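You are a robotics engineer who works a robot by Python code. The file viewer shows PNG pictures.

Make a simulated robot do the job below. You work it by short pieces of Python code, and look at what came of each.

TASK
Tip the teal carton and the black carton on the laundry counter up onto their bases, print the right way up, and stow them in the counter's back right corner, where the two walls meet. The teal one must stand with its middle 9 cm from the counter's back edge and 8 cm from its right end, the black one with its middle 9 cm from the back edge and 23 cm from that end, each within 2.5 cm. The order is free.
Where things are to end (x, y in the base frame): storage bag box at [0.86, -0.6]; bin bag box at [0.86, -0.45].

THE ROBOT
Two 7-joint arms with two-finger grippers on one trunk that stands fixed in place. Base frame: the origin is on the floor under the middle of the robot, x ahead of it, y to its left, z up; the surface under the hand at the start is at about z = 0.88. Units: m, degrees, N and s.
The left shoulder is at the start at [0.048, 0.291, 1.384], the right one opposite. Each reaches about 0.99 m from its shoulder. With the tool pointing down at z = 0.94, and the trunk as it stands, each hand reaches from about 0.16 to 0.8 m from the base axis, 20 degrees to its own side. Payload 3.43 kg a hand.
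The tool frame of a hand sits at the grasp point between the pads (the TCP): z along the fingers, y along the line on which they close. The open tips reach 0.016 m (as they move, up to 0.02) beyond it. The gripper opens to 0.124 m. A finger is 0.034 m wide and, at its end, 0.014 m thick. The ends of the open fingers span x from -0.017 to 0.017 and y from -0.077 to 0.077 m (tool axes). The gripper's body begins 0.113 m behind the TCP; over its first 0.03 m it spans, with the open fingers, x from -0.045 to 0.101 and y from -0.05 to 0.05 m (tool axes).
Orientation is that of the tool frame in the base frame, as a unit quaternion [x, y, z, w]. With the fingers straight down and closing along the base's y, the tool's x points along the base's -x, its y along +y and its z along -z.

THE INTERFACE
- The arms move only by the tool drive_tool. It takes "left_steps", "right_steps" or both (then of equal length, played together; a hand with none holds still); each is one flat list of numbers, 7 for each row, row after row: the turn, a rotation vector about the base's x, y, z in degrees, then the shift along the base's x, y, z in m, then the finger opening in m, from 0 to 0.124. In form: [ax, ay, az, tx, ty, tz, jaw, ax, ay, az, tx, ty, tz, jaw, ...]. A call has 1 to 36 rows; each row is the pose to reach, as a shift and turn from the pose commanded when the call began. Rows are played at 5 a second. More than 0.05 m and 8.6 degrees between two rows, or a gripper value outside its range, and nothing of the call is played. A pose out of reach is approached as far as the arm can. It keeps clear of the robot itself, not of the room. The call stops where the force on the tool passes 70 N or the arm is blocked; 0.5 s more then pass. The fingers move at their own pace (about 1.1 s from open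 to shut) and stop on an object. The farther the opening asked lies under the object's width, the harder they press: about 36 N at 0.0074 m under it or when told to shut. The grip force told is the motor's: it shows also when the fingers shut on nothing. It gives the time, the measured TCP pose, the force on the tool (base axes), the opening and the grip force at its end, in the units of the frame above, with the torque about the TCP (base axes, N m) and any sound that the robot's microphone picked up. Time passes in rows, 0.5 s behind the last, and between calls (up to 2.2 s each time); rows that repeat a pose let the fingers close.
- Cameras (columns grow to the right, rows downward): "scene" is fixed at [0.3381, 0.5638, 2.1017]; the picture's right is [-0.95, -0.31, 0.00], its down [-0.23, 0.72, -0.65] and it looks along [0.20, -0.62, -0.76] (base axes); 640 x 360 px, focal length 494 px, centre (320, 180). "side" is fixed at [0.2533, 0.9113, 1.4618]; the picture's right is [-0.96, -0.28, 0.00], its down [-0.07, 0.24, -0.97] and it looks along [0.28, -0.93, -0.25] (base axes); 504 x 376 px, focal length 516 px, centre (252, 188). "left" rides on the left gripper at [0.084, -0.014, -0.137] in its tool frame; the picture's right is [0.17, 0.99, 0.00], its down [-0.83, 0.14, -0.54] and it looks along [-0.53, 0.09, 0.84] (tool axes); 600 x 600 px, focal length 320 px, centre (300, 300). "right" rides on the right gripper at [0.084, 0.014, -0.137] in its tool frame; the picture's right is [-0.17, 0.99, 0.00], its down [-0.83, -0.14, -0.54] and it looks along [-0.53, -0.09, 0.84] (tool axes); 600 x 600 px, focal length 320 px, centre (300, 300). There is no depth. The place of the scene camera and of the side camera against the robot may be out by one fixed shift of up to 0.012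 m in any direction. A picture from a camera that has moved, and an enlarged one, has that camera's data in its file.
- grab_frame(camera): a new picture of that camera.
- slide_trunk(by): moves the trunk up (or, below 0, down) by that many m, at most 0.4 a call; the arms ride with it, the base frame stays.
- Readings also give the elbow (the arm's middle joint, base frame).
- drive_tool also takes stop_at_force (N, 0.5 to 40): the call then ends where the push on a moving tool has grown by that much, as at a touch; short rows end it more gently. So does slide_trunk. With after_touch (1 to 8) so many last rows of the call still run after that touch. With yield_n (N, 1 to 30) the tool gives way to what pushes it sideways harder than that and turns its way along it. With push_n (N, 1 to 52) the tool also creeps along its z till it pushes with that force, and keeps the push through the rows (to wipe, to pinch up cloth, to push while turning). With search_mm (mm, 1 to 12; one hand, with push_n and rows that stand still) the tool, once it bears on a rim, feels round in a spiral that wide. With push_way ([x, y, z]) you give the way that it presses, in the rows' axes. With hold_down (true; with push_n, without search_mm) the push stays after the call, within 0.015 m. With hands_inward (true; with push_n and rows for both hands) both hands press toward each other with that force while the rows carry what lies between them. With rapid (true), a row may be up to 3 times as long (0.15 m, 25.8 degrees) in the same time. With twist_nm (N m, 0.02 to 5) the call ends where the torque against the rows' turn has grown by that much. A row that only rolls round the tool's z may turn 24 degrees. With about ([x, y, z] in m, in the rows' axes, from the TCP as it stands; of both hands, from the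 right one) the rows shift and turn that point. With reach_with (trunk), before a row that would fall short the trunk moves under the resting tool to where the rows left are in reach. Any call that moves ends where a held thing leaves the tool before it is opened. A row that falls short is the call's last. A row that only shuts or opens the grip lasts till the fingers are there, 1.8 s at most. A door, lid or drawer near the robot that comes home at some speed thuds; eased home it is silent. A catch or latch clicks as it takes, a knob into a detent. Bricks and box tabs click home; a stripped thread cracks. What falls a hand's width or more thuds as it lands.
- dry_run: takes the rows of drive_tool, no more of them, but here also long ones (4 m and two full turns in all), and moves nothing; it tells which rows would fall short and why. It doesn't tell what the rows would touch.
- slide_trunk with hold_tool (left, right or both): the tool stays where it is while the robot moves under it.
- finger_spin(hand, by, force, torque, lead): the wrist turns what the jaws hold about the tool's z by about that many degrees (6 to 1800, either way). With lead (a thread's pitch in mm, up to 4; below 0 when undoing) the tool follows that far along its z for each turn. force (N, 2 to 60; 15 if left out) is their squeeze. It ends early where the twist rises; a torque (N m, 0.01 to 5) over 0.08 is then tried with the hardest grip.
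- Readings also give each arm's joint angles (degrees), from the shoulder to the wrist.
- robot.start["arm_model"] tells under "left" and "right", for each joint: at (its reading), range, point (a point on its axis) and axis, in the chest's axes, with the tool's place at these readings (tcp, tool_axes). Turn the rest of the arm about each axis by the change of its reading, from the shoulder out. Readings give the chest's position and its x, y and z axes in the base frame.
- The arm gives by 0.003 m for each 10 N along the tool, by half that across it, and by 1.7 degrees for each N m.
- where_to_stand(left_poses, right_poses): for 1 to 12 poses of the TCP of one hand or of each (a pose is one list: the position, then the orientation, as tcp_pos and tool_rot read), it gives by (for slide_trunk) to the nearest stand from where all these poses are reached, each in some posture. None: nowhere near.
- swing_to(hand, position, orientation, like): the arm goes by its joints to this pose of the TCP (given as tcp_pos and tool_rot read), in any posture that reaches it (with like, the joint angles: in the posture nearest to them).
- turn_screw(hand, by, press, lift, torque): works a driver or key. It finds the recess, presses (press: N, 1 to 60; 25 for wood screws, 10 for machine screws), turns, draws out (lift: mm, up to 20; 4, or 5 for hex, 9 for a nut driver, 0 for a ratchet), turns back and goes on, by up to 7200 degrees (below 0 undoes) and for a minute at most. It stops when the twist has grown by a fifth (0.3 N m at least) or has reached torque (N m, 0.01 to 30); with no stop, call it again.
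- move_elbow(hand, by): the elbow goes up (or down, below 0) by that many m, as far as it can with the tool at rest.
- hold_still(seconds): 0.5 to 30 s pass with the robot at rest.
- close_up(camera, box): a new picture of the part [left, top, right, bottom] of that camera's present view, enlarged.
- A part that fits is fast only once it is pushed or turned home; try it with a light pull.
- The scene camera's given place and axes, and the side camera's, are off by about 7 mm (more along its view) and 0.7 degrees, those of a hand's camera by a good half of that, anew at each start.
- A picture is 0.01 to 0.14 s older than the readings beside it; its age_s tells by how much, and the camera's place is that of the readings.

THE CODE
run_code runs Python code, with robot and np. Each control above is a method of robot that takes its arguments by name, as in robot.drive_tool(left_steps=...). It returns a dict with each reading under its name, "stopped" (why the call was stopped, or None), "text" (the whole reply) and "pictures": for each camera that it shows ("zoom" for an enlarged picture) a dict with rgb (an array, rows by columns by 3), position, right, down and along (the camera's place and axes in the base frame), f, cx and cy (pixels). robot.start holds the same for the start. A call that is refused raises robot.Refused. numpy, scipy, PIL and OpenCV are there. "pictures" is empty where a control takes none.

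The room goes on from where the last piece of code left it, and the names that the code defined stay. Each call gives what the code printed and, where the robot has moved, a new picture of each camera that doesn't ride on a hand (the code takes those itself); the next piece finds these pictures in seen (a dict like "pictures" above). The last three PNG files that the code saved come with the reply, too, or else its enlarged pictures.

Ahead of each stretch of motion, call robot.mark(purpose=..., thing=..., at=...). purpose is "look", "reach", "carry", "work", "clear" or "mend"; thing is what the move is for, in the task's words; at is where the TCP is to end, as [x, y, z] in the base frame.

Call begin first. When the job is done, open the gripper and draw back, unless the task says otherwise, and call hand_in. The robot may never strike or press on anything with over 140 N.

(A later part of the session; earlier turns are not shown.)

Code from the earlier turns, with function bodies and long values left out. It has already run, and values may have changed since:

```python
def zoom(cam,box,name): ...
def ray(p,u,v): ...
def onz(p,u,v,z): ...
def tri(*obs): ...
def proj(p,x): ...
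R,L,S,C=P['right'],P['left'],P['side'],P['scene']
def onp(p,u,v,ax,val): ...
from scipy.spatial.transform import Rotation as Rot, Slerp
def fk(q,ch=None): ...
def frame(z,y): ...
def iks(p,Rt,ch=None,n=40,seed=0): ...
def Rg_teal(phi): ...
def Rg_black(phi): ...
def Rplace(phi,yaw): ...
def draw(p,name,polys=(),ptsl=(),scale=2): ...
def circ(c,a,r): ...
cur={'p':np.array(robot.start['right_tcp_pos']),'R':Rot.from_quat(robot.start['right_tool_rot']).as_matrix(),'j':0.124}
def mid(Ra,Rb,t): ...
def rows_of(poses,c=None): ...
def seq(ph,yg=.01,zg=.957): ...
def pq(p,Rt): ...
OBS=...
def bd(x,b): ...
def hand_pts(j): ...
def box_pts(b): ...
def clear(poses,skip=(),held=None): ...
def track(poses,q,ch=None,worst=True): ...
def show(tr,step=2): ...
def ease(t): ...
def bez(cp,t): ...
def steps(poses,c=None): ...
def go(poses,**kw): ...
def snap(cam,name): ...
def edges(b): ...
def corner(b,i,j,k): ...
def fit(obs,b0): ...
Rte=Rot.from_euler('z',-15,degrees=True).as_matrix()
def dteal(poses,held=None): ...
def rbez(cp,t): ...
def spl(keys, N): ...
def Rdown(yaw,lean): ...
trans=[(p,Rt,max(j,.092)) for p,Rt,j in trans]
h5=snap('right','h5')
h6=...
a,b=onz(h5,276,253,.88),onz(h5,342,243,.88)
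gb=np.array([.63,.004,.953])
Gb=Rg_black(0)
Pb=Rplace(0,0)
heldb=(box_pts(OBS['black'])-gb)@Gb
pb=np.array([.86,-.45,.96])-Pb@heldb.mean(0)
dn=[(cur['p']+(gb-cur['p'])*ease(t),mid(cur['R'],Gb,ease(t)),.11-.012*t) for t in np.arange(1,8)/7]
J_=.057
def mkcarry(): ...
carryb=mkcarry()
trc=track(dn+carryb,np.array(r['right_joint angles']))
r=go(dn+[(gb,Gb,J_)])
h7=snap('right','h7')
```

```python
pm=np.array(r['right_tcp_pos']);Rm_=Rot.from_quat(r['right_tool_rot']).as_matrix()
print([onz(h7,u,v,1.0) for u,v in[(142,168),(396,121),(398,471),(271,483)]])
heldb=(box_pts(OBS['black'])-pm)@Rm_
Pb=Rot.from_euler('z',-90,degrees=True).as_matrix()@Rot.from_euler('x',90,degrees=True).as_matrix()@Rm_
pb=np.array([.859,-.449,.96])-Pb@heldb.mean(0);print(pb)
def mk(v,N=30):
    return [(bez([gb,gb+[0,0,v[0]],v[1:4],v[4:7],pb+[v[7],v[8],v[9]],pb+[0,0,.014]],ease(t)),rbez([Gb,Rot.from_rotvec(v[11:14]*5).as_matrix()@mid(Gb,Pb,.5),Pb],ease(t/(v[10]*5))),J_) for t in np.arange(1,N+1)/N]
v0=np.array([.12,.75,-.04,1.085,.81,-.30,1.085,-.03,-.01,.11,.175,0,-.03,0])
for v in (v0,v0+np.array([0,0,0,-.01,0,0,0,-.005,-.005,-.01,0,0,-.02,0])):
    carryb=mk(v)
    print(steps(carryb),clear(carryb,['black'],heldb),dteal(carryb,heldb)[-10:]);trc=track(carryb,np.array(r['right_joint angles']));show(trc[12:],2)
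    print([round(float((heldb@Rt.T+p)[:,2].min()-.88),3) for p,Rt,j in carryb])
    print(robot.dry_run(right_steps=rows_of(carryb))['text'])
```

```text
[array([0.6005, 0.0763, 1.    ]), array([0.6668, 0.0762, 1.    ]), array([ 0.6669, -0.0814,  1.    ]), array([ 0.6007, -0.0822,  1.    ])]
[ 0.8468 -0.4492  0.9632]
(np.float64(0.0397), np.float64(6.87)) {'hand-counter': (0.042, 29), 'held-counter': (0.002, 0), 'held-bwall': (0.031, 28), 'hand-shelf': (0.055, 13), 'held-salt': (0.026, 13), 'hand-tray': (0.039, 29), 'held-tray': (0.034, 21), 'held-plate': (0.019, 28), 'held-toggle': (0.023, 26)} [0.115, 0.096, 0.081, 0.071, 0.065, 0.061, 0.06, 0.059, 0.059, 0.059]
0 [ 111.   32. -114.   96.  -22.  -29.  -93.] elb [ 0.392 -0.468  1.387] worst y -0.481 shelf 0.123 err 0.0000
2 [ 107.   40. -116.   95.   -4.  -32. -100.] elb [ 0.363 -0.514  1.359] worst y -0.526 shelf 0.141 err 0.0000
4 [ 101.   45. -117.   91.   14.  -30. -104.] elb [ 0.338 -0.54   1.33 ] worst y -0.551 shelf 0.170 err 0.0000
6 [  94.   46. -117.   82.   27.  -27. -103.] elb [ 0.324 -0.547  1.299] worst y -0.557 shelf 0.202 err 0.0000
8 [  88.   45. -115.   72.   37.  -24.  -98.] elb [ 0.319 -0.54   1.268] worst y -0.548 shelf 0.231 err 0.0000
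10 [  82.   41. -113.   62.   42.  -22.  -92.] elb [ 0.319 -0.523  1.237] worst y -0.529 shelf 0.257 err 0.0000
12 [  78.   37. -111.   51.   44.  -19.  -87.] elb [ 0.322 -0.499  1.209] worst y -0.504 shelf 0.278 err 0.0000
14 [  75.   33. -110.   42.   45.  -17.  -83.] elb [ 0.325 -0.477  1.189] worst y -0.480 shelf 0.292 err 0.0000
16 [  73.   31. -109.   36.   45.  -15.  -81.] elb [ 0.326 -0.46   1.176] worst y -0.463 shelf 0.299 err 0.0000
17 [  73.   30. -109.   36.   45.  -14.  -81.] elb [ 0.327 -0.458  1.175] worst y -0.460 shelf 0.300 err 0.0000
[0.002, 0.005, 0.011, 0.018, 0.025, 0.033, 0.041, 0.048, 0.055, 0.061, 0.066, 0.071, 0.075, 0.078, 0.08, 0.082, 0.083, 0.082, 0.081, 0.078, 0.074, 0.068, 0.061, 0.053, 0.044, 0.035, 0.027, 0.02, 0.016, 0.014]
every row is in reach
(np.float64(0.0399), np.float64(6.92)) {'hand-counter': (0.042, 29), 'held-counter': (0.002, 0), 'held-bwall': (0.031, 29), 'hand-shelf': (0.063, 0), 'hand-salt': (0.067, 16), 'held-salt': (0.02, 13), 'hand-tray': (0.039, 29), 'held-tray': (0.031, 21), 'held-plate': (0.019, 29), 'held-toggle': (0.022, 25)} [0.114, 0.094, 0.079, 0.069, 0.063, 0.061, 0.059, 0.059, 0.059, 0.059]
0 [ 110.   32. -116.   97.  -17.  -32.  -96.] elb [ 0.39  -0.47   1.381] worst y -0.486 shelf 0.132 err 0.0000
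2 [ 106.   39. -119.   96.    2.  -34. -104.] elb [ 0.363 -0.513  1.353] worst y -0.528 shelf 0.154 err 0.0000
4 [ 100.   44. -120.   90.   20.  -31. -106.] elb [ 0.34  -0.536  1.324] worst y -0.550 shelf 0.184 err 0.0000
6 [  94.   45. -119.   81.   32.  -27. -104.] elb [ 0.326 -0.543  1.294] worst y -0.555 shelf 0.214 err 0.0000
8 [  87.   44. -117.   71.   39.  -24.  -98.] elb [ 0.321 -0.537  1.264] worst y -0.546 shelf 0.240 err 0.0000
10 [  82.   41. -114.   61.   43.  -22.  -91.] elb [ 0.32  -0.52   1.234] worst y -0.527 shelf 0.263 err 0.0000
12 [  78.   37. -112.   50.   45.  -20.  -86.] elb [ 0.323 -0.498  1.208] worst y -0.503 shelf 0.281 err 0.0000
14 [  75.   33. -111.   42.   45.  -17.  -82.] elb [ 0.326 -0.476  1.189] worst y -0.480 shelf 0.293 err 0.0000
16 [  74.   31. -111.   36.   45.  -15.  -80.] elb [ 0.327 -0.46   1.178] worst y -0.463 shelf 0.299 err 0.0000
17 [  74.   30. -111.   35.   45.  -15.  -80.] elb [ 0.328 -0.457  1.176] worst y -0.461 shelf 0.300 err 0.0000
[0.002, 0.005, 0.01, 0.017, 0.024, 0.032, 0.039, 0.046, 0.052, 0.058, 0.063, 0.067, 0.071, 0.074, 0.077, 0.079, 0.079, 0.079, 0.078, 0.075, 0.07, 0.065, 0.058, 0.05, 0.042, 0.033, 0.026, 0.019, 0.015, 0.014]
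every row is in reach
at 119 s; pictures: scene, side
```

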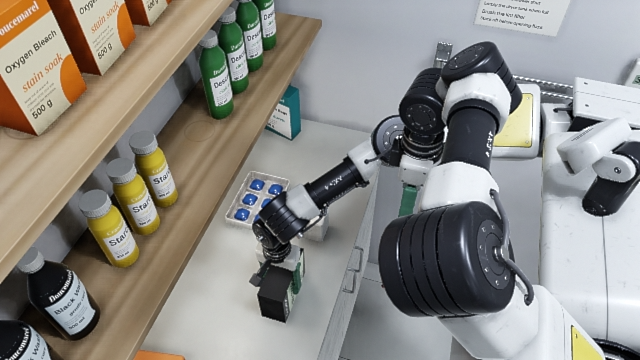

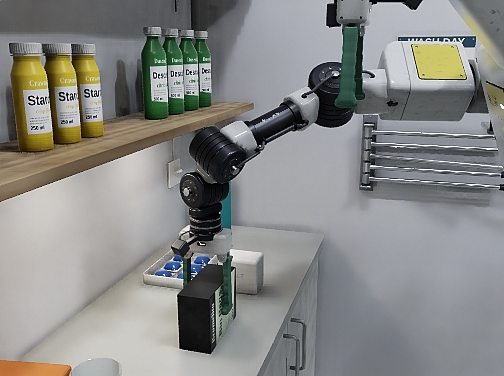

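```python
v=v0.copy();v[3]+=.008;v[6]+=.005;v[8]=-.004
carryb=mk(v);cl=clear(carryb[3:],['black'],heldb);print(steps(carryb),cl)
t=robot.dry_run(right_steps=rows_of(carryb))['text'];print(t)
assert t.startswith('every') and all(d[0]>.012 for d in cl.values())
robot.mark(purpose='carry',thing='black carton',at=[float(a) for a in pb])
r=go(carryb)
h8=snap('right','h8')
zoom('side',[140,130,320,290],'s8');zoom('scene',[200,60,420,220],'c8');
```

```text
(np.float64(0.0394), np.float64(6.87)) {'hand-counter': (0.042, 26), 'held-counter': (0.014, 26), 'held-bwall': (0.031, 25), 'hand-shelf': (0.052, 10), 'held-salt': (0.03, 10), 'hand-tray': (0.039, 26), 'held-tray': (0.034, 18), 'held-plate': (0.019, 25), 'held-toggle': (0.024, 23)}
every row is in reach
time: 128.6
right_tcp_pos: [0.8461, -0.4513, 0.9774]
right_tool_rot: [0.709, 0.001, 0.705, -0.004]
right_wrist_force: [0.1, 0.6, -2.2]
right_ft_torque: [0.08, 0.02, -0.01]
right_finger_gap: 0.0674
right_gripper_force: 32.6
right_joint angles: [72.1, 30.7, -105.4, 36.6, 43.9, -12.4, -83.7]
right_elbow: [0.3205, -0.4606, 1.1715]
right joints allow a turn about the tool's z of: [360.0, -110.0]
trunk travel left (down, up): [-0.531, 0.059]
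chest position: [0.0285, -0.0007, 1.391]
chest axes: [[0.949, 0.0001, -0.3153], [0.0, 1.0, 0.0001], [0.3153, -0.0001, 0.949]]
err [-0.0007 -0.0021  0.0002] [0.2427 0.2436 0.1619]
s8 (376, 504, 3) {'position': array([0.2533, 0.9113, 1.4618]), 'right': array([-0.9587, -0.2844,  0.    ]), 'down': array([-0.072 ,  0.2428, -0.9674]), 'along': array([ 0.2752, -0.9274, -0.2532]), 'f': 1213.8, 'cx': 303.7, 'cy': 136.3, 'age_s': 0.071}
c8 (360, 640, 3) {'position': array([0.3381, 0.5638, 2.1017]), 'right': array([-0.9518, -0.3069,  0.    ]), 'down': array([-0.2337,  0.7247, -0.6482]), 'along': array([ 0.1989, -0.6169, -0.7615]), 'f': 1112.7, 'cx': 342.5, 'cy': 270.0, 'age_s': 0.042}
at 131 s; pictures: scene, side, h8.png, s8.png, c8.png
```

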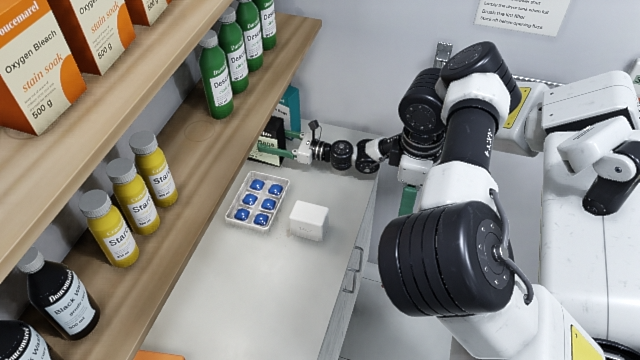

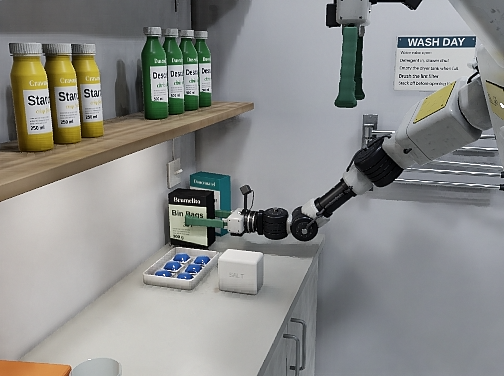

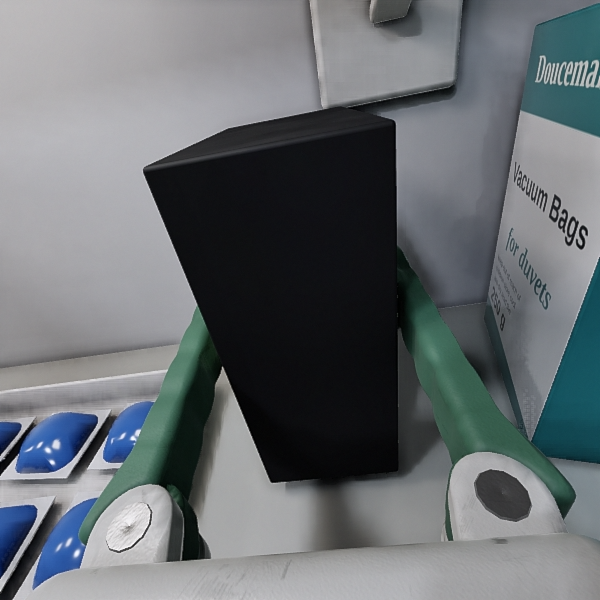

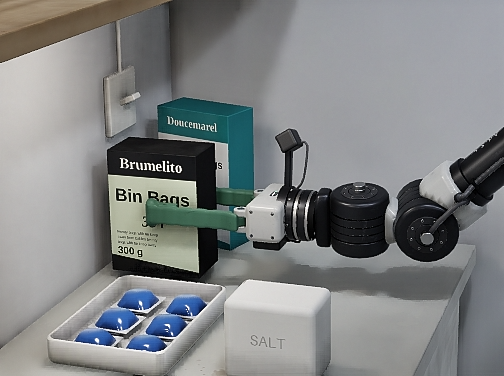

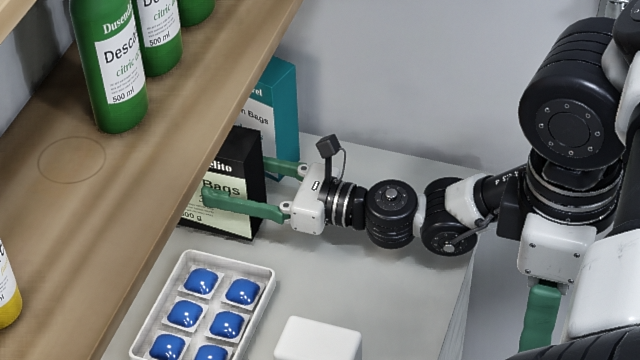

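```python
p0=cur['p'].copy()
low=[(p0+[0,0,-d],Pb,J_) for d in (.004,.008,.011,.013,.015,.017,.019,.021)]
r=go(low,stop_at_force=4)
pm=np.array(r['right_tcp_pos']);Rm_=Rot.from_quat(r['right_tool_rot']).as_matrix()
BL=heldb@Rm_.T+pm;print('black centre',BL.mean(0),BL[:,2].min())
if r['stopped']: cur['R']=Pb;cur['p']=np.array([pb[0],pb[1],pm[2]])
OBS['black']=(BL.min(0),BL.max(0))
p0=cur['p'];N=12
out=[(bez([p0,p0+[-.07,0,.01],p0+[-.16,0,.06]],ease(t)),mid(Pb,Rplace(55,0),ease(t)),.1) for t in np.arange(1,N+1)/N]
print(steps(out),clear(out),dteal(out));show(track(out,np.array(r['right_joint angles'])),1)
print(robot.dry_run(right_steps=rows_of(out))['text'])
zoom('side',[140,130,320,290],'s9');
```

```text
time: 135.4
right_tcp_pos: [0.8468, -0.4495, 0.9646]
right_tool_rot: [0.707, 0.002, 0.707, -0.002]
right_wrist_force: [0.8, -0.9, -2.3]
right_ft_torque: [0.04, -0.05, 0.01]
right_finger_gap: 0.0674
right_gripper_force: 32.7
right_joint angles: [70.1, 27.1, -104.4, 29.0, 44.5, -9.5, -81.6]
right_elbow: [0.3214, -0.4378, 1.1551]
right joints allow a turn about the tool's z of: [360.0, -120.0]
trunk travel left (down, up): [-0.532, 0.059]
chest position: [0.0285, -0.0007, 1.3909]
chest axes: [[0.949, 0.0001, -0.3154], [0.0, 1.0, 0.0002], [0.3154, -0.0002, 0.949]]
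stopped in row 7 (right hand): the force on the tool changed by as much as was asked; the commanded pose now lies on the row's line, as far along as the tool got
err [ 0.     -0.0003  0.0084] [ 0.0002 -0.081   0.081 ]
black centre [ 0.859  -0.4493  0.9614] 0.8813323710141913
(np.float64(0.0217), np.float64(6.8)) {'hand-counter': (0.034, 0), 'hand-tray': (0.035, 0), 'hand-black': (0.015, 0)} [0.038, 0.038, 0.038, 0.038, 0.038, 0.042, 0.053, 0.067, 0.082, 0.095, 0.103, 0.107]
0 [  71.   30. -105.   35.   43.  -12.  -83.] elb [ 0.322 -0.454  1.166] worst y -0.456 shelf 0.309 err 0.0000
1 [  74.   35. -106.   45.   40.  -15.  -86.] elb [ 0.318 -0.483  1.186] worst y -0.486 shelf 0.297 err 0.0000
2 [  77.   40. -107.   56.   35.  -19.  -88.] elb [ 0.311 -0.513  1.21 ] worst y -0.517 shelf 0.279 err 0.0000
3 [  80.   45. -107.   66.   28.  -22.  -88.] elb [ 0.303 -0.541  1.237] worst y -0.544 shelf 0.258 err 0.0000
4 [  84.   50. -106.   75.   18.  -25.  -87.] elb [ 0.293 -0.564  1.263] worst y -0.567 shelf 0.233 err 0.0000
5 [  88.   54. -105.   82.    6.  -28.  -84.] elb [ 0.283 -0.582  1.288] worst y -0.584 shelf 0.208 err 0.0000
6 [  92.   56. -104.   86.   -7.  -28.  -79.] elb [ 0.276 -0.593  1.309] worst y -0.595 shelf 0.185 err 0.0000
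7 [  96.   58. -102.   90.  -20.  -28.  -74.] elb [ 0.273 -0.599  1.327] worst y -0.601 shelf 0.166 err 0.0000
8 [  99.   58. -101.   91.  -31.  -26.  -69.] elb [ 0.273 -0.602  1.341] worst y -0.603 shelf 0.153 err 0.0000
9 [ 102.   58. -101.   92.  -39.  -24.  -65.] elb [ 0.275 -0.602  1.352] worst y -0.603 shelf 0.146 err 0.0000
10 [ 104.   58. -100.   92.  -44.  -22.  -63.] elb [ 0.276 -0.601  1.359] worst y -0.602 shelf 0.142 err 0.0000
11 [ 104.   58. -100.   92.  -46.  -21.  -62.] elb [ 0.277 -0.601  1.361] worst y -0.602 shelf 0.141 err 0.0000
every row is in reach
s9 (376, 504, 3) {'position': array([0.2533, 0.9113, 1.4618]), 'right': array([-0.9587, -0.2844,  0.    ]), 'down': array([-0.072 ,  0.2428, -0.9674]), 'along': array([ 0.2752, -0.9274, -0.2532]), 'f': 1213.8, 'cx': 303.7, 'cy': 136.3, 'age_s': 0.093}
at 137 s; pictures: scene, side, s9.png
```

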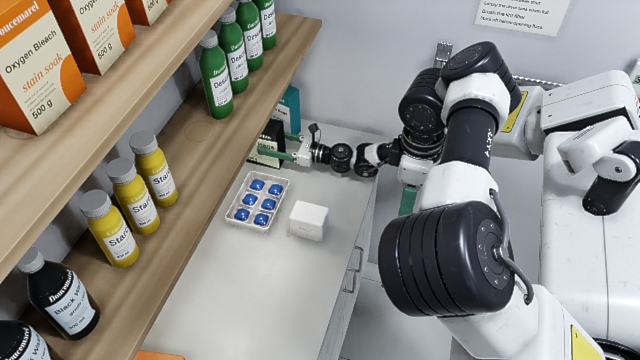

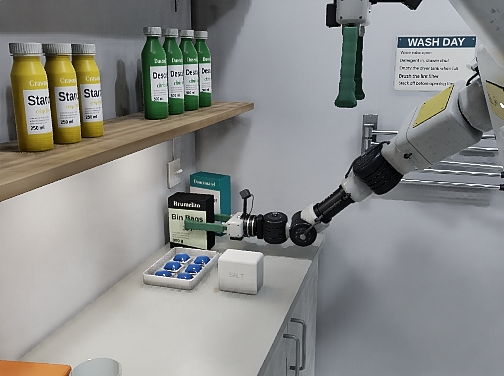

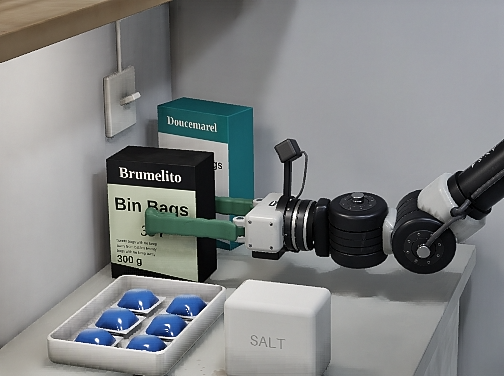

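```python
N=15;p1=p0+[0,0,-.001]
def trap(N):
    v=np.minimum(1,np.minimum((np.arange(N)+.7)/3,(N-np.arange(N)-.3)/4));return np.cumsum(v)/v.sum()
out=[(bez([p1,p1+[-.04,0,.002],p1+[-.095,-.002,.005],p1+[-.155,.02,.06]],t),mid(Pb,Rplace(72,0),min(t,1)),.102) for t in trap(N)]
print(steps(out),clear(out),dteal(out));show(track(out,np.array(r['right_joint angles'])),1)
print(robot.dry_run(right_steps=rows_of(out))['text'])
```

```text
(np.float64(0.0171), np.float64(6.04)) {'hand-counter': (0.034, 0), 'hand-shelf': (0.044, 14), 'hand-tray': (0.033, 2), 'hand-black': (0.015, 6)} [0.037, 0.038, 0.037, 0.037, 0.037, 0.038, 0.04, 0.046, 0.055, 0.066, 0.079, 0.093, 0.103, 0.11, 0.113]
0 [  71.   30. -105.   35.   43.  -12.  -83.] elb [ 0.322 -0.454  1.167] worst y -0.456 shelf 0.308 err 0.0000
1 [  74.   34. -106.   44.   39.  -15.  -85.] elb [ 0.319 -0.482  1.187] worst y -0.485 shelf 0.294 err 0.0000
2 [  77.   40. -107.   55.   33.  -19.  -87.] elb [ 0.314 -0.512  1.213] worst y -0.515 shelf 0.271 err 0.0000
3 [  81.   44. -106.   64.   24.  -21.  -87.] elb [ 0.309 -0.536  1.238] worst y -0.539 shelf 0.246 err 0.0000
4 [  84.   47. -106.   70.   15.  -23.  -85.] elb [ 0.304 -0.552  1.26 ] worst y -0.555 shelf 0.221 err 0.0000
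5 [  88.   50. -105.   75.    4.  -24.  -82.] elb [ 0.3   -0.564  1.279] worst y -0.566 shelf 0.196 err 0.0000
6 [  91.   51. -104.   78.   -6.  -25.  -79.] elb [ 0.299 -0.571  1.296] worst y -0.573 shelf 0.171 err 0.0000
7 [  94.   52. -103.   80.  -17.  -24.  -75.] elb [ 0.3   -0.574  1.311] worst y -0.576 shelf 0.148 err 0.0000
8 [  97.   52. -102.   80.  -28.  -22.  -71.] elb [ 0.304 -0.573  1.325] worst y -0.575 shelf 0.126 err 0.0000
9 [ 100.   51. -101.   80.  -38.  -19.  -67.] elb [ 0.311 -0.57   1.339] worst y -0.571 shelf 0.106 err 0.0000
10 [ 103.   50. -101.   79.  -47.  -16.  -64.] elb [ 0.32  -0.563  1.352] worst y -0.565 shelf 0.090 err 0.0000
11 [ 106.   48. -101.   78.  -54.  -12.  -62.] elb [ 0.329 -0.555  1.364] worst y -0.557 shelf 0.078 err 0.0000
12 [ 107.   47. -101.   76.  -60.   -9.  -61.] elb [ 0.336 -0.548  1.372] worst y -0.549 shelf 0.068 err 0.0000
13 [ 108.   45. -101.   75.  -63.   -7.  -61.] elb [ 0.341 -0.543  1.378] worst y -0.544 shelf 0.063 err 0.0000
14 [ 109.   45. -101.   74.  -64.   -6.  -61.] elb [ 0.343 -0.54   1.38 ] worst y -0.542 shelf 0.062 err 0.0000
every row is in reach
at 140 s; pictures: scene, side
```

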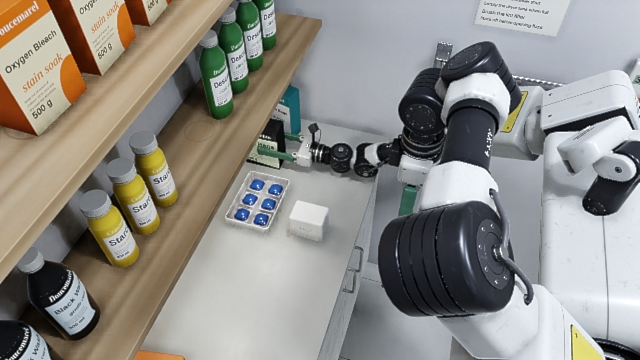

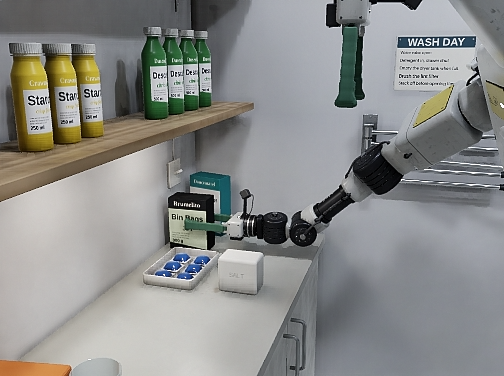

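```python
Rend=Rot.from_euler('x',-14,degrees=True).as_matrix()@Rplace(66,0)
out=[(bez([p1,p1+[-.025,0,.001],p1+[-.09,-.002,.002],p1+[-.155,.02,.06]],t),rbez([Pb,Rplace(38,-14),Rend],min(t,1)),.108) for t in trap(N)]
print(steps(out),clear(out),dteal(out));show(track(out,np.array(r['right_joint angles'])),1)
print(robot.dry_run(right_steps=rows_of(out))['text'])
```

```text
(np.float64(0.0184), np.float64(6.28)) {'hand-counter': (0.034, 0), 'hand-tray': (0.032, 5), 'hand-black': (0.017, 3)} [0.034, 0.036, 0.035, 0.035, 0.034, 0.033, 0.036, 0.043, 0.053, 0.065, 0.079, 0.092, 0.102, 0.108, 0.111]
0 [  71.   30. -105.   35.   43.  -12.  -83.] elb [ 0.323 -0.454  1.167] worst y -0.455 shelf 0.307 err 0.0000
1 [  74.   34. -105.   45.   39.  -17.  -86.] elb [ 0.321 -0.479  1.186] worst y -0.481 shelf 0.291 err 0.0000
2 [  77.   39. -105.   55.   31.  -23.  -87.] elb [ 0.318 -0.506  1.21 ] worst y -0.508 shelf 0.267 err 0.0000
3 [  80.   42. -103.   64.   22.  -28.  -87.] elb [ 0.314 -0.526  1.231] worst y -0.528 shelf 0.240 err 0.0000
4 [  82.   45. -102.   70.   12.  -31.  -85.] elb [ 0.311 -0.54   1.249] worst y -0.541 shelf 0.215 err 0.0000
5 [ 85.  47. -99.  74.   1. -34. -82.] elb [ 0.309 -0.549  1.264] worst y -0.550 shelf 0.189 err 0.0000
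6 [ 87.  48. -97.  77. -10. -36. -78.] elb [ 0.308 -0.555  1.277] worst y -0.556 shelf 0.165 err 0.0000
7 [ 89.  49. -95.  79. -22. -37. -74.] elb [ 0.31  -0.557  1.288] worst y -0.558 shelf 0.142 err 0.0000
8 [ 91.  48. -93.  81. -33. -37. -70.] elb [ 0.315 -0.557  1.299] worst y -0.557 shelf 0.121 err 0.0000
9 [ 93.  48. -91.  81. -44. -36. -67.] elb [ 0.321 -0.554  1.31 ] worst y -0.554 shelf 0.103 err 0.0000
10 [ 96.  47. -90.  82. -53. -35. -64.] elb [ 0.328 -0.549  1.321] worst y -0.549 shelf 0.090 err 0.0000
11 [ 98.  46. -90.  82. -62. -33. -61.] elb [ 0.336 -0.543  1.332] worst y -0.543 shelf 0.081 err 0.0000
12 [100.  45. -90.  82. -67. -31. -60.] elb [ 0.342 -0.538  1.34 ] worst y -0.538 shelf 0.077 err 0.0000
13 [101.  44. -90.  81. -71. -30. -59.] elb [ 0.345 -0.535  1.345] worst y -0.535 shelf 0.074 err 0.0000
14 [101.  44. -90.  81. -72. -29. -59.] elb [ 0.347 -0.533  1.347] worst y -0.533 shelf 0.073 err 0.0000
every row is in reach
at 143 s; pictures: scene, side
```

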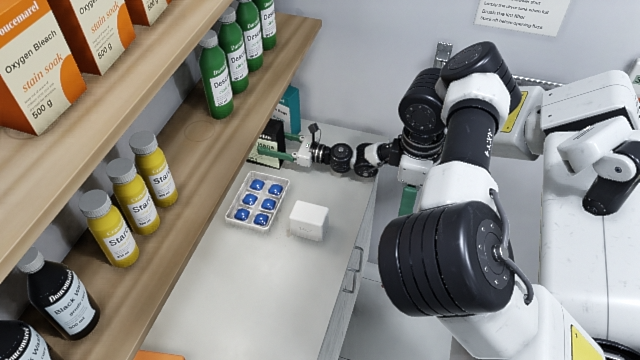

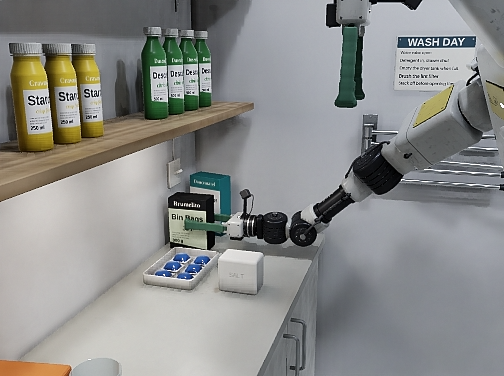

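```python
out=[(p+[0,0,.001],Rt,j if k<10 else min(.124,j+.004*(k-9))) for k,(p,Rt,j) in enumerate(out)]
robot.mark(purpose='clear',thing='black carton',at=[float(a) for a in out[-1][0]])
r=go([(cur['p'],cur['R'],.108)]+out)
h9=snap('right','h9')
zoom('side',[140,130,320,290],'s10');zoom('side',[350,100,504,215],'s_rack2');
```

```text
time: 148.4
right_tcp_pos: [0.6918, -0.429, 1.0234]
right_tool_rot: [0.97, 0.026, 0.209, 0.119]
right_wrist_force: [-0.2, -0.6, -0.1]
right_ft_torque: [-0.01, 0.01, 0.03]
right_finger_gap: 0.1238
right_gripper_force: 0.2
right_joint angles: [100.0, 43.8, -87.7, 81.3, -72.6, -30.3, -60.1]
right_elbow: [0.344, -0.5354, 1.3444]
right joints allow a turn about the tool's z of: [240.0, -120.0]
trunk travel left (down, up): [-0.532, 0.059]
chest position: [0.0283, 0.0003, 1.391]
chest axes: [[0.9493, 0.0001, -0.3144], [0.0, 1.0, 0.0001], [0.3144, -0.0001, 0.9493]]
err [ 0.      0.0002 -0.0012] [ 0.0032 -0.3042  0.1171]
s10 (376, 504, 3) {'position': array([0.2533, 0.9113, 1.4618]), 'right': array([-0.9587, -0.2844,  0.    ]), 'down': array([-0.072 ,  0.2428, -0.9674]), 'along': array([ 0.2752, -0.9274, -0.2532]), 'f': 1213.8, 'cx': 303.7, 'cy': 136.3, 'age_s': 0.044}
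s_rack2 (376, 504, 3) {'position': array([0.2533, 0.9113, 1.4618]), 'right': array([-0.9587, -0.2844,  0.    ]), 'down': array([-0.072 ,  0.2428, -0.9674]), 'along': array([ 0.2752, -0.9274, -0.2532]), 'f': 1688.8, 'cx': -319.9, 'cy': 287.7, 'age_s': 0.056}
at 151 s; pictures: scene, side, h9.png, s10.png, s_rack2.png
```

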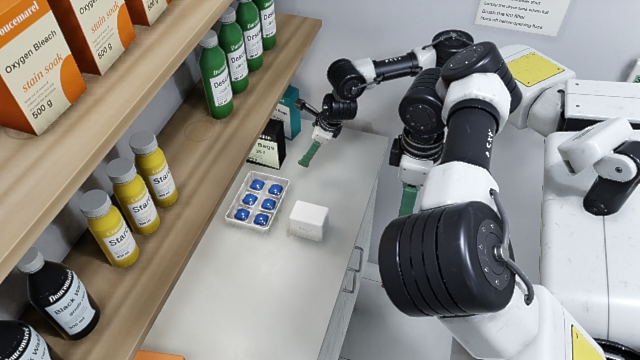

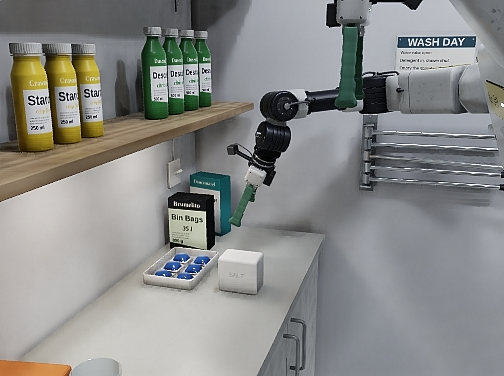

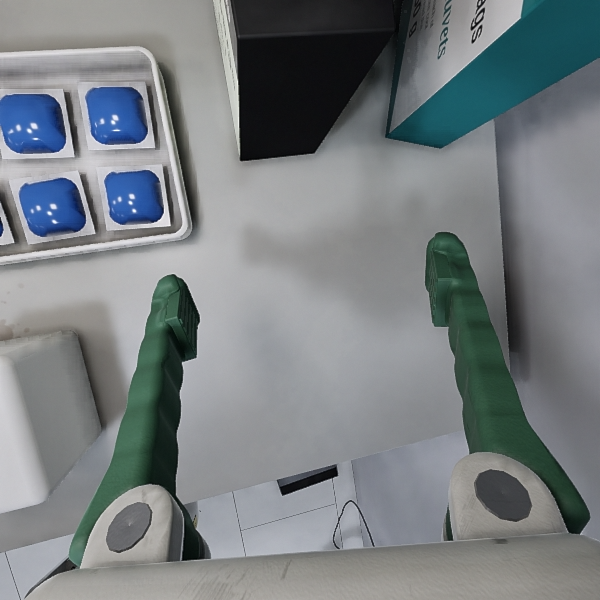

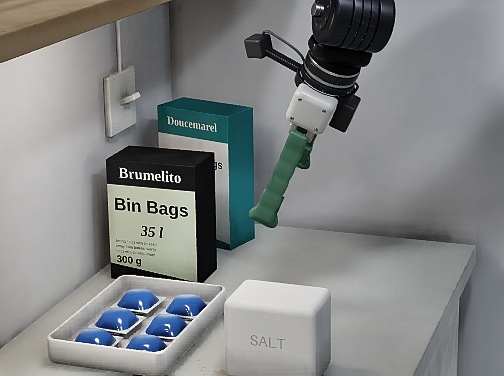

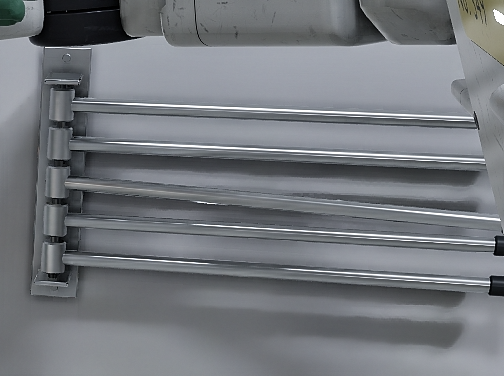

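```python
for n,(u,v) in {'black':((240,161),(315,153)),'teal':((386,137),(440,148))}.items():
    a,b=onz(h9,*u,.88),onz(h9,*v,.88);d=(a-b)/np.linalg.norm(a-b);print(n,(a+b)/2+.06*np.array([d[1],-d[0],0]),np.linalg.norm(a-b))
print('counter end',onz(h9,495,130,.88),onz(h9,510,360,.88))
```

```text
black [ 0.8603 -0.4525  0.88  ] 0.06926778168649898
teal [ 0.8583 -0.6024  0.88  ] 0.05753534872857421
counter end [ 0.8044 -0.6768  0.88  ] [ 0.5592 -0.678   0.88  ]
at 151 s; pictures: none, as the robot has not moved
```

Request:
hand_in()

```text
Handed in.
```

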